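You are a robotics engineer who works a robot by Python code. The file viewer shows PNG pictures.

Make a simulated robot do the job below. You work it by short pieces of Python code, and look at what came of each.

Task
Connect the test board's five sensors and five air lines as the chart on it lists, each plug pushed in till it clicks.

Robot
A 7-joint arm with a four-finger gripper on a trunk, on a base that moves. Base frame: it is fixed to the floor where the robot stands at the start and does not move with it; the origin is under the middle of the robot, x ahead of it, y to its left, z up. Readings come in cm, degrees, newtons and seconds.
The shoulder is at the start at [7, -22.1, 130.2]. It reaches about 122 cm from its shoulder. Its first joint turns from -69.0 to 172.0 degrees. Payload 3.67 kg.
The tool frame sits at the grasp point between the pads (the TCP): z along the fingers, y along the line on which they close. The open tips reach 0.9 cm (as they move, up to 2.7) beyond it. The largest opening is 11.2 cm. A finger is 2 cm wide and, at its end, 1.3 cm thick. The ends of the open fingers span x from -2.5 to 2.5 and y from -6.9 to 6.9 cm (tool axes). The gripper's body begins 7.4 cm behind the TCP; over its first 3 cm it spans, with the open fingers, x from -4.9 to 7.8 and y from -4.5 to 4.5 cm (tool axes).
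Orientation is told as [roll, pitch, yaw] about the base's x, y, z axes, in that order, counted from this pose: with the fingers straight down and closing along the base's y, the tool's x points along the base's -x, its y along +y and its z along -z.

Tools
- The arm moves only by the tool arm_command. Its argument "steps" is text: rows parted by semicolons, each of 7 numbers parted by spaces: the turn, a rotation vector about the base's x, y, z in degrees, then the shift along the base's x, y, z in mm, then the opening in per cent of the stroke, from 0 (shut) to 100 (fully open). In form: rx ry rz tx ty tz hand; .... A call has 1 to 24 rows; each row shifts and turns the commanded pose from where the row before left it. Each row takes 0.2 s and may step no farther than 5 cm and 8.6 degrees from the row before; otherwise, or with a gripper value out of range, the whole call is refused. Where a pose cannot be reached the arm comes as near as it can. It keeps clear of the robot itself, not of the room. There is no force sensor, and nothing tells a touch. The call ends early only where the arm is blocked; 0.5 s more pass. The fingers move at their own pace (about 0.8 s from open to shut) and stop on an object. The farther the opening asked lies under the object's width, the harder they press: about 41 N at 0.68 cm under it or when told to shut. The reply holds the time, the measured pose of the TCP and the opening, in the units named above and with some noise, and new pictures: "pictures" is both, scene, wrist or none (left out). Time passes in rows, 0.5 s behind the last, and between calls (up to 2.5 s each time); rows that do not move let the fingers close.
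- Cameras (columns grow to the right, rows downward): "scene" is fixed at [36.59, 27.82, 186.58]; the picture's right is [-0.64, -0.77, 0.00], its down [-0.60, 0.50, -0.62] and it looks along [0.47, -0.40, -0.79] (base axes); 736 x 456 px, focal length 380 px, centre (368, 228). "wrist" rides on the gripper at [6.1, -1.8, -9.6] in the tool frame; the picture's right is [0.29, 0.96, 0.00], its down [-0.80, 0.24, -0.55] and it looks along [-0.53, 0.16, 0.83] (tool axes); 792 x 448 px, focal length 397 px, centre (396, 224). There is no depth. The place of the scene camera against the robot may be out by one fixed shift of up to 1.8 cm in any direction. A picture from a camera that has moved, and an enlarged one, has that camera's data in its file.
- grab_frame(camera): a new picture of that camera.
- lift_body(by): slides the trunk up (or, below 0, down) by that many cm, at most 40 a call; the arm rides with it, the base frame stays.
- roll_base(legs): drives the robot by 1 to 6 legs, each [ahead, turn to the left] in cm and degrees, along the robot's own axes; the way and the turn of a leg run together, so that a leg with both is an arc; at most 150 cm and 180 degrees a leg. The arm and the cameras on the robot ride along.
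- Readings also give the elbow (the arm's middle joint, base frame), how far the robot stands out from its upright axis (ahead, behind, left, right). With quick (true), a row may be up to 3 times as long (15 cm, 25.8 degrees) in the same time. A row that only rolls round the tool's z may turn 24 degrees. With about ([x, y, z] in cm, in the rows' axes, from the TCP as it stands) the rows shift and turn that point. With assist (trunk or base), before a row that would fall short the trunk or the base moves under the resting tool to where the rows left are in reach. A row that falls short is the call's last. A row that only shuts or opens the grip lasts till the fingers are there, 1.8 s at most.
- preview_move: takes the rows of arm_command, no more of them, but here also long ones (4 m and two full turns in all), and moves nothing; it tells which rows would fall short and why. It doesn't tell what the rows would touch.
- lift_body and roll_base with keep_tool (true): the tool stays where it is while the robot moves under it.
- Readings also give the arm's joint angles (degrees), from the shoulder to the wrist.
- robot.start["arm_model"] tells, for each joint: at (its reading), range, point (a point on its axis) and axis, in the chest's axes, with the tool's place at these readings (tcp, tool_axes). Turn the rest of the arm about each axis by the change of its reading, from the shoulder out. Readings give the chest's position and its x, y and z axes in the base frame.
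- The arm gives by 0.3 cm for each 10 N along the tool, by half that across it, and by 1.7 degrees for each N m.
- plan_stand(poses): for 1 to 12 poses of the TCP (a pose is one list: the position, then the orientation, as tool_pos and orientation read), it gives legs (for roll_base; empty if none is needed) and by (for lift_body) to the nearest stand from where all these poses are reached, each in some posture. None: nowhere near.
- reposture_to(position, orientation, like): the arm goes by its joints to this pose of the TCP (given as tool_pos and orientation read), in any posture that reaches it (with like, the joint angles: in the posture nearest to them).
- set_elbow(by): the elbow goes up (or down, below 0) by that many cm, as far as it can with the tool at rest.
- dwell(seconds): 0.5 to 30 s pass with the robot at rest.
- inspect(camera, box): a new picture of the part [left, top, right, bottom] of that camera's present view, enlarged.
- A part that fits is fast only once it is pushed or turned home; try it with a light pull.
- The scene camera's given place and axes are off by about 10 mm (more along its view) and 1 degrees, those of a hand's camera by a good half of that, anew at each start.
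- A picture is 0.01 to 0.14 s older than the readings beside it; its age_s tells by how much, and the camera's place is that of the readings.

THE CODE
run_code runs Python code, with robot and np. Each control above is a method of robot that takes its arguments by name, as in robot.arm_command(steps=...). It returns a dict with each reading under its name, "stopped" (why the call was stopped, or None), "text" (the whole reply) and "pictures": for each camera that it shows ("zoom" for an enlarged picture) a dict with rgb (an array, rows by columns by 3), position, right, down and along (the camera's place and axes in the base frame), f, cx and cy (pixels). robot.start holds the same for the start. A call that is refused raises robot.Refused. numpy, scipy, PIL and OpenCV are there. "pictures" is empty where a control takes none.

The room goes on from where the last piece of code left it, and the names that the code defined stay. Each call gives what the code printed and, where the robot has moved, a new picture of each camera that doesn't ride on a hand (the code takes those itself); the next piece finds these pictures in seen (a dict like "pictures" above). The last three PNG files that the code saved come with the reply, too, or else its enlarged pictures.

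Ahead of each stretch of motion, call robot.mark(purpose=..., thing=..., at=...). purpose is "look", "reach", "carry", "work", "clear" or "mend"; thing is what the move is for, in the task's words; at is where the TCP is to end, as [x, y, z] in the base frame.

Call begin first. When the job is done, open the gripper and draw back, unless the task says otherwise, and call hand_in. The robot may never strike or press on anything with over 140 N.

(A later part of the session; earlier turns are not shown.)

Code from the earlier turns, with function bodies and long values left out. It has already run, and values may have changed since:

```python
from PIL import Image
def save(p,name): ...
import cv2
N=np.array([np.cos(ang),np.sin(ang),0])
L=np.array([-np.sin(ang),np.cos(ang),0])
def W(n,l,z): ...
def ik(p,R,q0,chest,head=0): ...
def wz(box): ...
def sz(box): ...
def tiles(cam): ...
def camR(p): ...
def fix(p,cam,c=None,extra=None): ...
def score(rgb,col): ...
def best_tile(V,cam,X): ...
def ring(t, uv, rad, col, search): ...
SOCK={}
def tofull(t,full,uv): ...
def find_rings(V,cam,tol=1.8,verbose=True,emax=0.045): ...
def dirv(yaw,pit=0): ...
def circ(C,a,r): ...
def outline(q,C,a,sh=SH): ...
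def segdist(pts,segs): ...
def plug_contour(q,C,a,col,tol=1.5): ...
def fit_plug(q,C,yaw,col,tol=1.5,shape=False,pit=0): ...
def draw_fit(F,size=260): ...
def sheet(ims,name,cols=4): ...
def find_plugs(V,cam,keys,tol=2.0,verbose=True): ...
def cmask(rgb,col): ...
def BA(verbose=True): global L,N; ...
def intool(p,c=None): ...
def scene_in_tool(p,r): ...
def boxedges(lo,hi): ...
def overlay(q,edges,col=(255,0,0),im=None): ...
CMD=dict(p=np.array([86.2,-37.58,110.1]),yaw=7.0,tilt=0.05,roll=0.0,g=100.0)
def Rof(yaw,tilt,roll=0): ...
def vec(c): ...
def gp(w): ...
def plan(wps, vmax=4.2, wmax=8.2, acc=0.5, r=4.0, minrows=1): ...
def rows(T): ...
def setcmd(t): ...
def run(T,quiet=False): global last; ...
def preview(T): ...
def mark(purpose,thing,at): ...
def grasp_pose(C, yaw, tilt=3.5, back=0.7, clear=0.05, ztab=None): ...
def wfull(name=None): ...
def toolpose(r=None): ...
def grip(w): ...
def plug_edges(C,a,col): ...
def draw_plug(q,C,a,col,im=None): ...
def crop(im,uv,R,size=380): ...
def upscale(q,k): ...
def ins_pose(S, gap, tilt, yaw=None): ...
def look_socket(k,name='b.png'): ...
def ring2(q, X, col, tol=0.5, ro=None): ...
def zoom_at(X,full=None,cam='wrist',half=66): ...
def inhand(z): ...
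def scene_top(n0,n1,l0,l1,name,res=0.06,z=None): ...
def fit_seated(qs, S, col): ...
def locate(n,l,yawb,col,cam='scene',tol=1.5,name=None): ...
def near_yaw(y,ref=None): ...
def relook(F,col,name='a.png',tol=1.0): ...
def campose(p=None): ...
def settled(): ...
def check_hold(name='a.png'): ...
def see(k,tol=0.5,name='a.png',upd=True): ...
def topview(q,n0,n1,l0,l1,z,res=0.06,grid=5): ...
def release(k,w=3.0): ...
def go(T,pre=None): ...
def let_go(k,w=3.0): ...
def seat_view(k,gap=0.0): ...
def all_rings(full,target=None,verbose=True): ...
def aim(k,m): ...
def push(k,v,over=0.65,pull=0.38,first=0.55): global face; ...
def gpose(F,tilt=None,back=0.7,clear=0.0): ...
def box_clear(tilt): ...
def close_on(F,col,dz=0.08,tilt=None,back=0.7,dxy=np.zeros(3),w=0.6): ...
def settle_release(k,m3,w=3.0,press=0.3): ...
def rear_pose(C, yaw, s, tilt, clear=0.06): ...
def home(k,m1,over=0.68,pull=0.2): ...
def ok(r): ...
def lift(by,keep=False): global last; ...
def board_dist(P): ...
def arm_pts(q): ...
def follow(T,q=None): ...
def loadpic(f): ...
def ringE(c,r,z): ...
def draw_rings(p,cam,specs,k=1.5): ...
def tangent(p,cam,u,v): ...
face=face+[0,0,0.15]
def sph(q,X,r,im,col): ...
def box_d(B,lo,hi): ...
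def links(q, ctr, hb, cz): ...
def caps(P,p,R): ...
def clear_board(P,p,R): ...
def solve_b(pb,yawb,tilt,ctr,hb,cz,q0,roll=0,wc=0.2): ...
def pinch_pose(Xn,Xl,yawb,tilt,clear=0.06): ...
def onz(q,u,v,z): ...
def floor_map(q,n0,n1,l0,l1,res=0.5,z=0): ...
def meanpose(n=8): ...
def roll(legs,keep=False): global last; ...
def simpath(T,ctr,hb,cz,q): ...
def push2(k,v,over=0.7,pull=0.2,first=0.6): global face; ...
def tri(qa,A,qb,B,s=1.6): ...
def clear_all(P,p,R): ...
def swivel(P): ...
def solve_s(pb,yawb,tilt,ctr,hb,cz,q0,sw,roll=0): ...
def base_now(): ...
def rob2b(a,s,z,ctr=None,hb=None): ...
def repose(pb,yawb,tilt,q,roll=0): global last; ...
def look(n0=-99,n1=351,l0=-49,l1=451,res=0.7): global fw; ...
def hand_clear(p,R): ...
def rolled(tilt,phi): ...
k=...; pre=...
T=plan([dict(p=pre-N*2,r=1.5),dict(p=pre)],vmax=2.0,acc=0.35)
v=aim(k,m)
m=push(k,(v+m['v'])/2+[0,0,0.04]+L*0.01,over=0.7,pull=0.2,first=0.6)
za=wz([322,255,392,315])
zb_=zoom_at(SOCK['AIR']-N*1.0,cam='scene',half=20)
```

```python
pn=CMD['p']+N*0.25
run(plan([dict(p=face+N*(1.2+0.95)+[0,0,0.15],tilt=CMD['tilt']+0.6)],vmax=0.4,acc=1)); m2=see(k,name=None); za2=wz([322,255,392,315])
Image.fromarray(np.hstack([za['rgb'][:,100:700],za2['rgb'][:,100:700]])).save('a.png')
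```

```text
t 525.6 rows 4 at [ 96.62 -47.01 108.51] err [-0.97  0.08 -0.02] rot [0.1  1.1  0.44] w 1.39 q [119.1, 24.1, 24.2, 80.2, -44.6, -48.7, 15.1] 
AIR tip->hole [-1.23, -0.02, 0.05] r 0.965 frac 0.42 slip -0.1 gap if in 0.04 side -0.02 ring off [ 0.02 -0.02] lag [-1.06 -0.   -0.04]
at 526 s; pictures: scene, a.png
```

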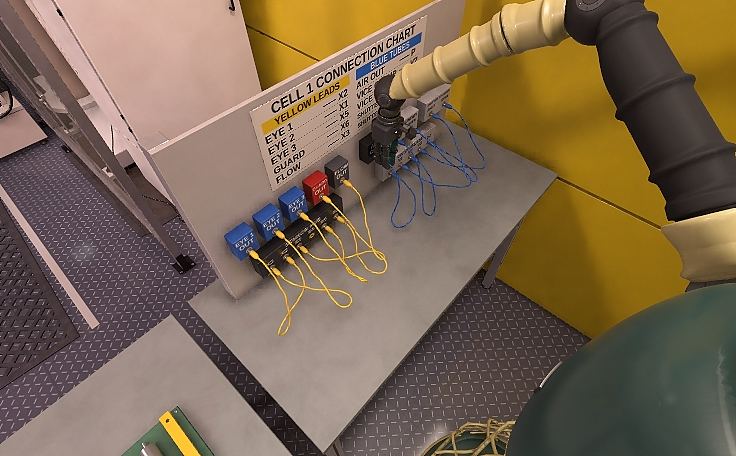

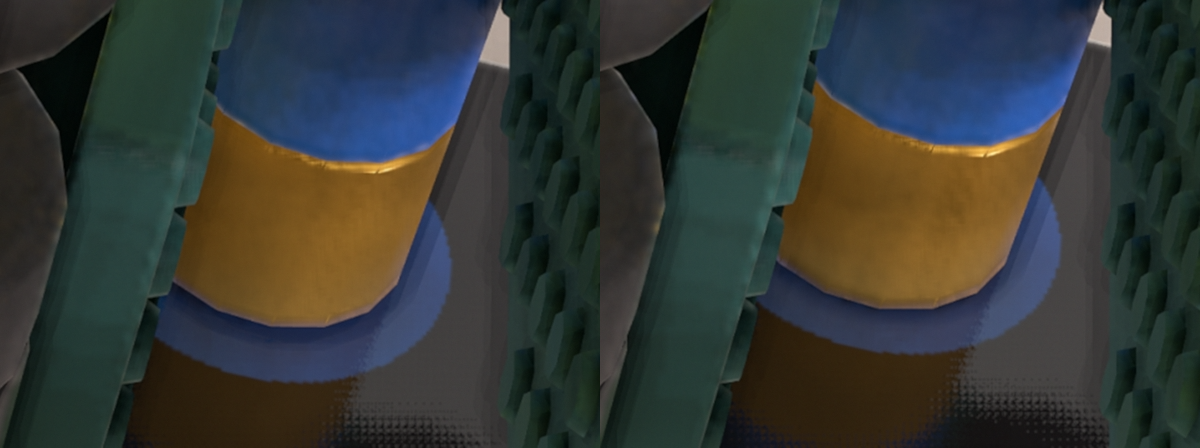

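```python
tgt=W(72,-44,124); mark('clear','plug in AIR OUT',tgt)
T=plan([dict(p=CMD['p']-N*0.65,tilt=CMD['tilt']-0.3)],vmax=0.55,acc=1); t=T[-1].copy(); t[6]=gp(3.0); run(np.vstack([T,t]))
p0=CMD['p'].copy()
T=plan([dict(p=p0+[0,0,4.2]-N*1.0,r=1.5),dict(p=W(86,-46,118),r=6),dict(p=tgt,tilt=14)],vmax=3.5); T[5:,6]=100; r=preview(T)
if ok(r):
    run(T); fend=wfull('a.png'); save(sz([205,70,505,300]),'b.png')
```

```text
t 526.7 rows 3 at [ 96.62 -47.18 108.65] err [-0.32 -0.09  0.12] rot [ 0.1  -0.1   0.34] w 2.95 q [119.9, 24.2, 23.6, 81.3, -45.1, -47.2, 15.7] 
11 every row is in reach
t 529.4 rows 11 at [ 71.85 -43.91 123.95] err [-0.15  0.09 -0.05] rot [-0.1   0.1   0.11] w 11.15 q [157.6, 29.1, 7.5, 125.9, -58.7, -31.0, 35.5]
at 529 s; pictures: scene, a.png, b.png
```

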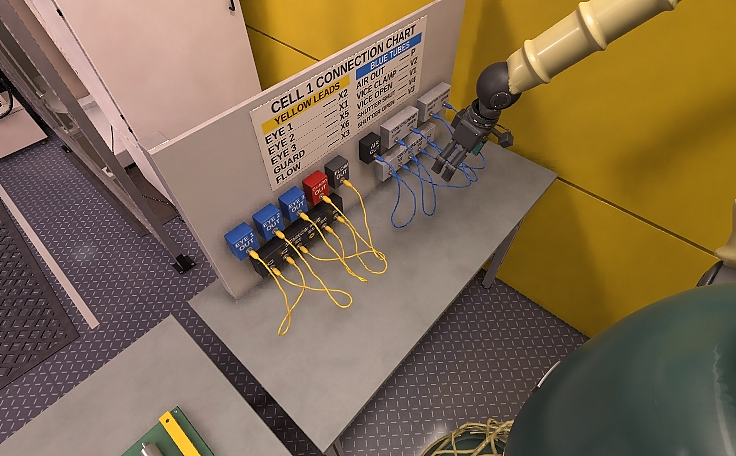

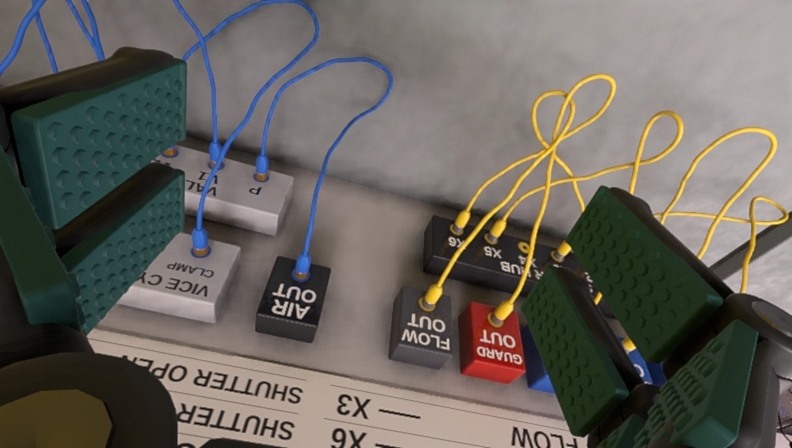

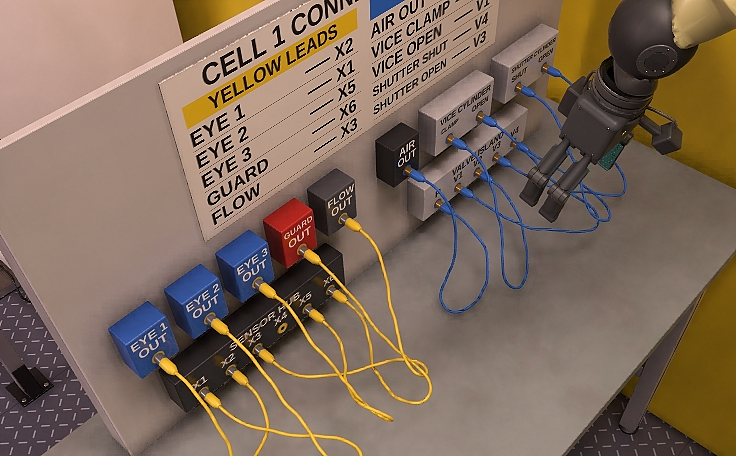

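```python
def seat_sheet(keys,name):
    ims=[]
    for k_ in keys:
        q,a,b=seat_view(k_); a=np.ascontiguousarray(cv2.resize(a,(260,260))); b=np.ascontiguousarray(cv2.resize(b,(260,260))); cv2.putText(a,k_,(4,18),0,0.6,(255,255,255),2); ims.append(np.vstack([a,b]))
    Image.fromarray(np.vstack([np.hstack(ims[:5]),np.hstack(ims[5:])])).save(name)
seat_sheet(['EYE1','EYE2','EYE3','GUARD','FLOW','X1','X2','X3','X5','X6'],'a.png')
seat_sheet(['AIR','CLAMP','OPEN','SHUT','SOPEN','P','V1','V2','V3','V4'],'b.png')
save(sz([245,10,435,195]),'c.png')
```

```text
at 529 s; pictures: a.png, b.png, c.png
```

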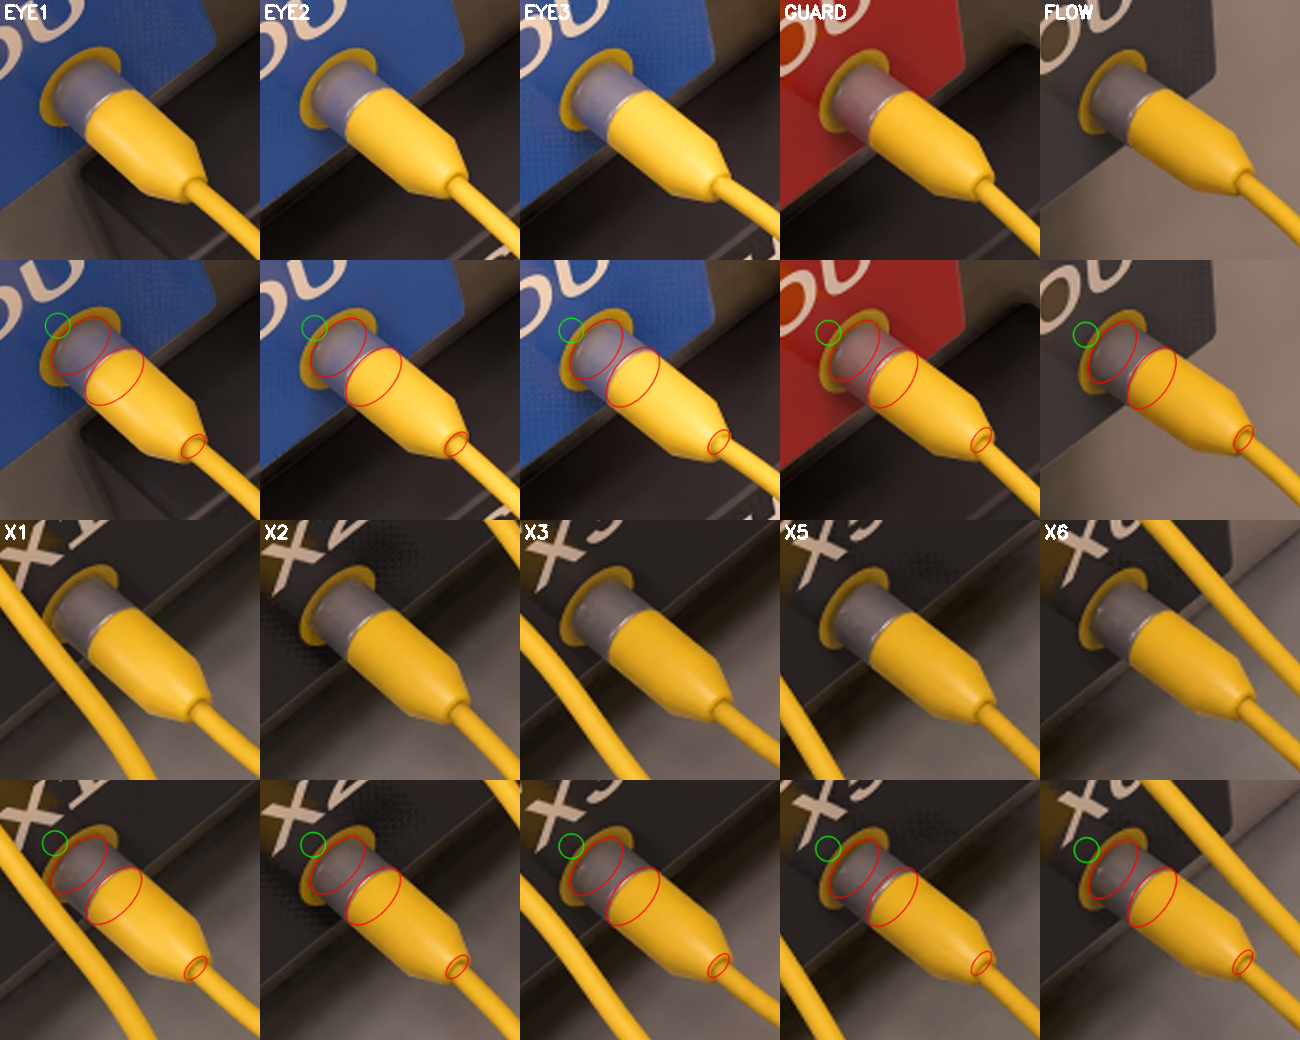

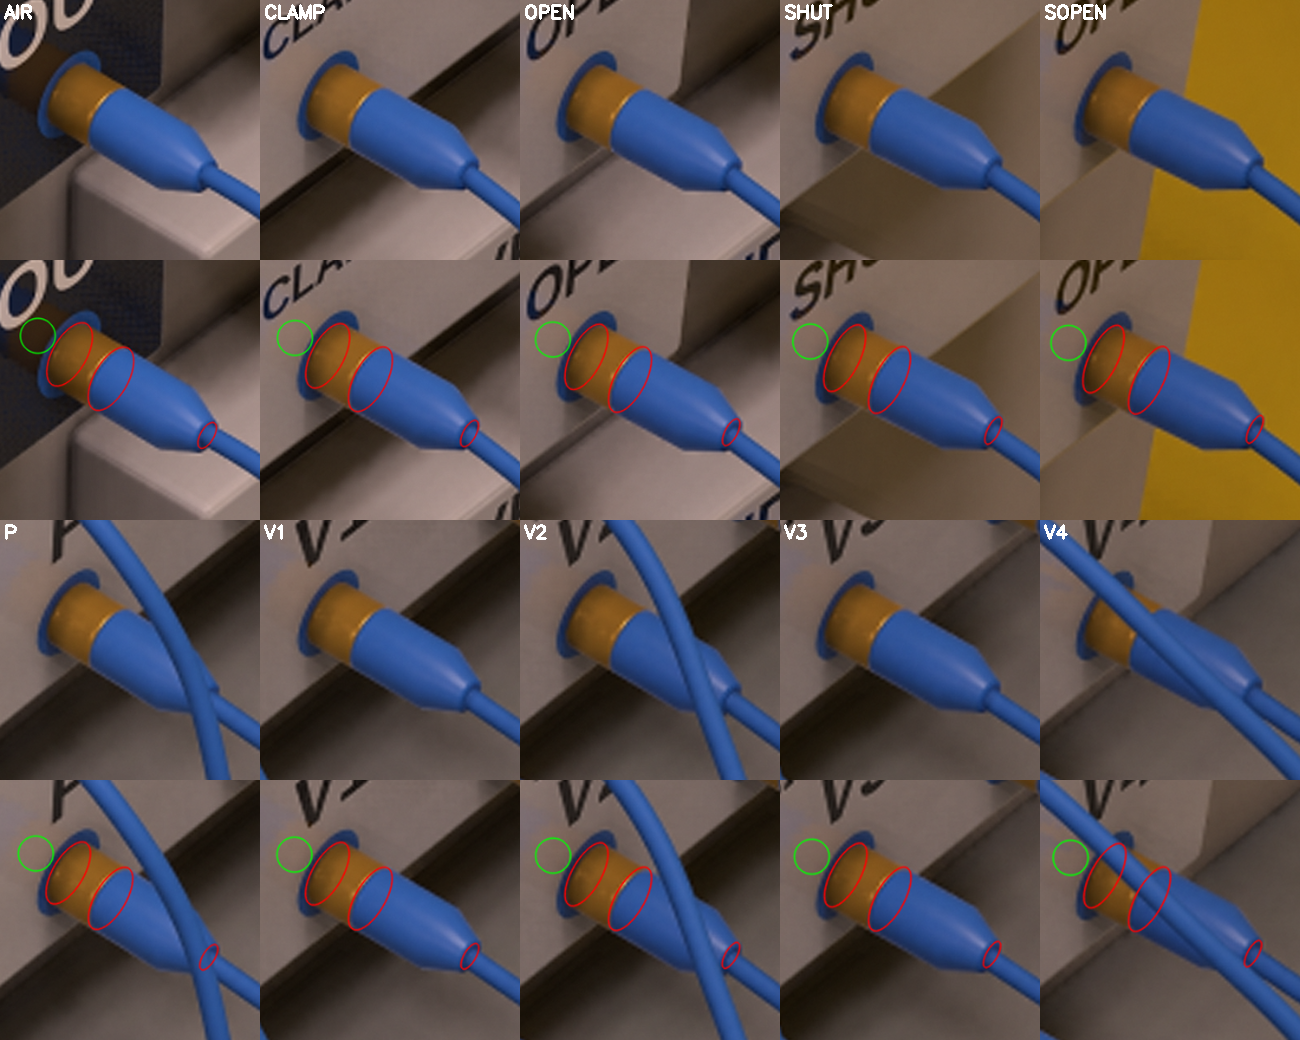

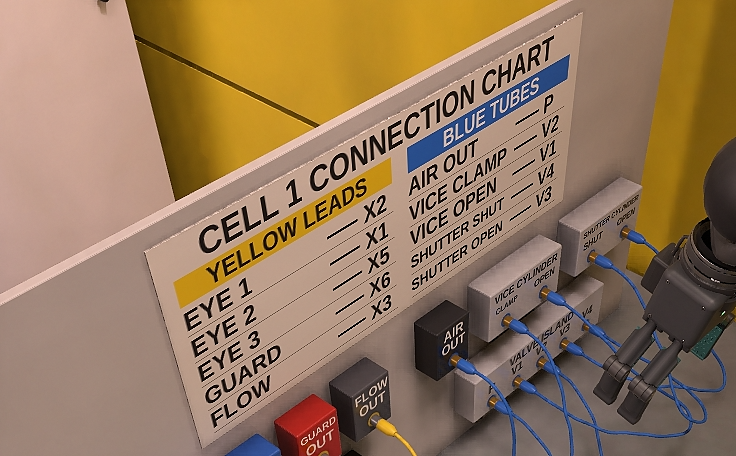

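Request:
hand_in()

```text
Handed in.
```

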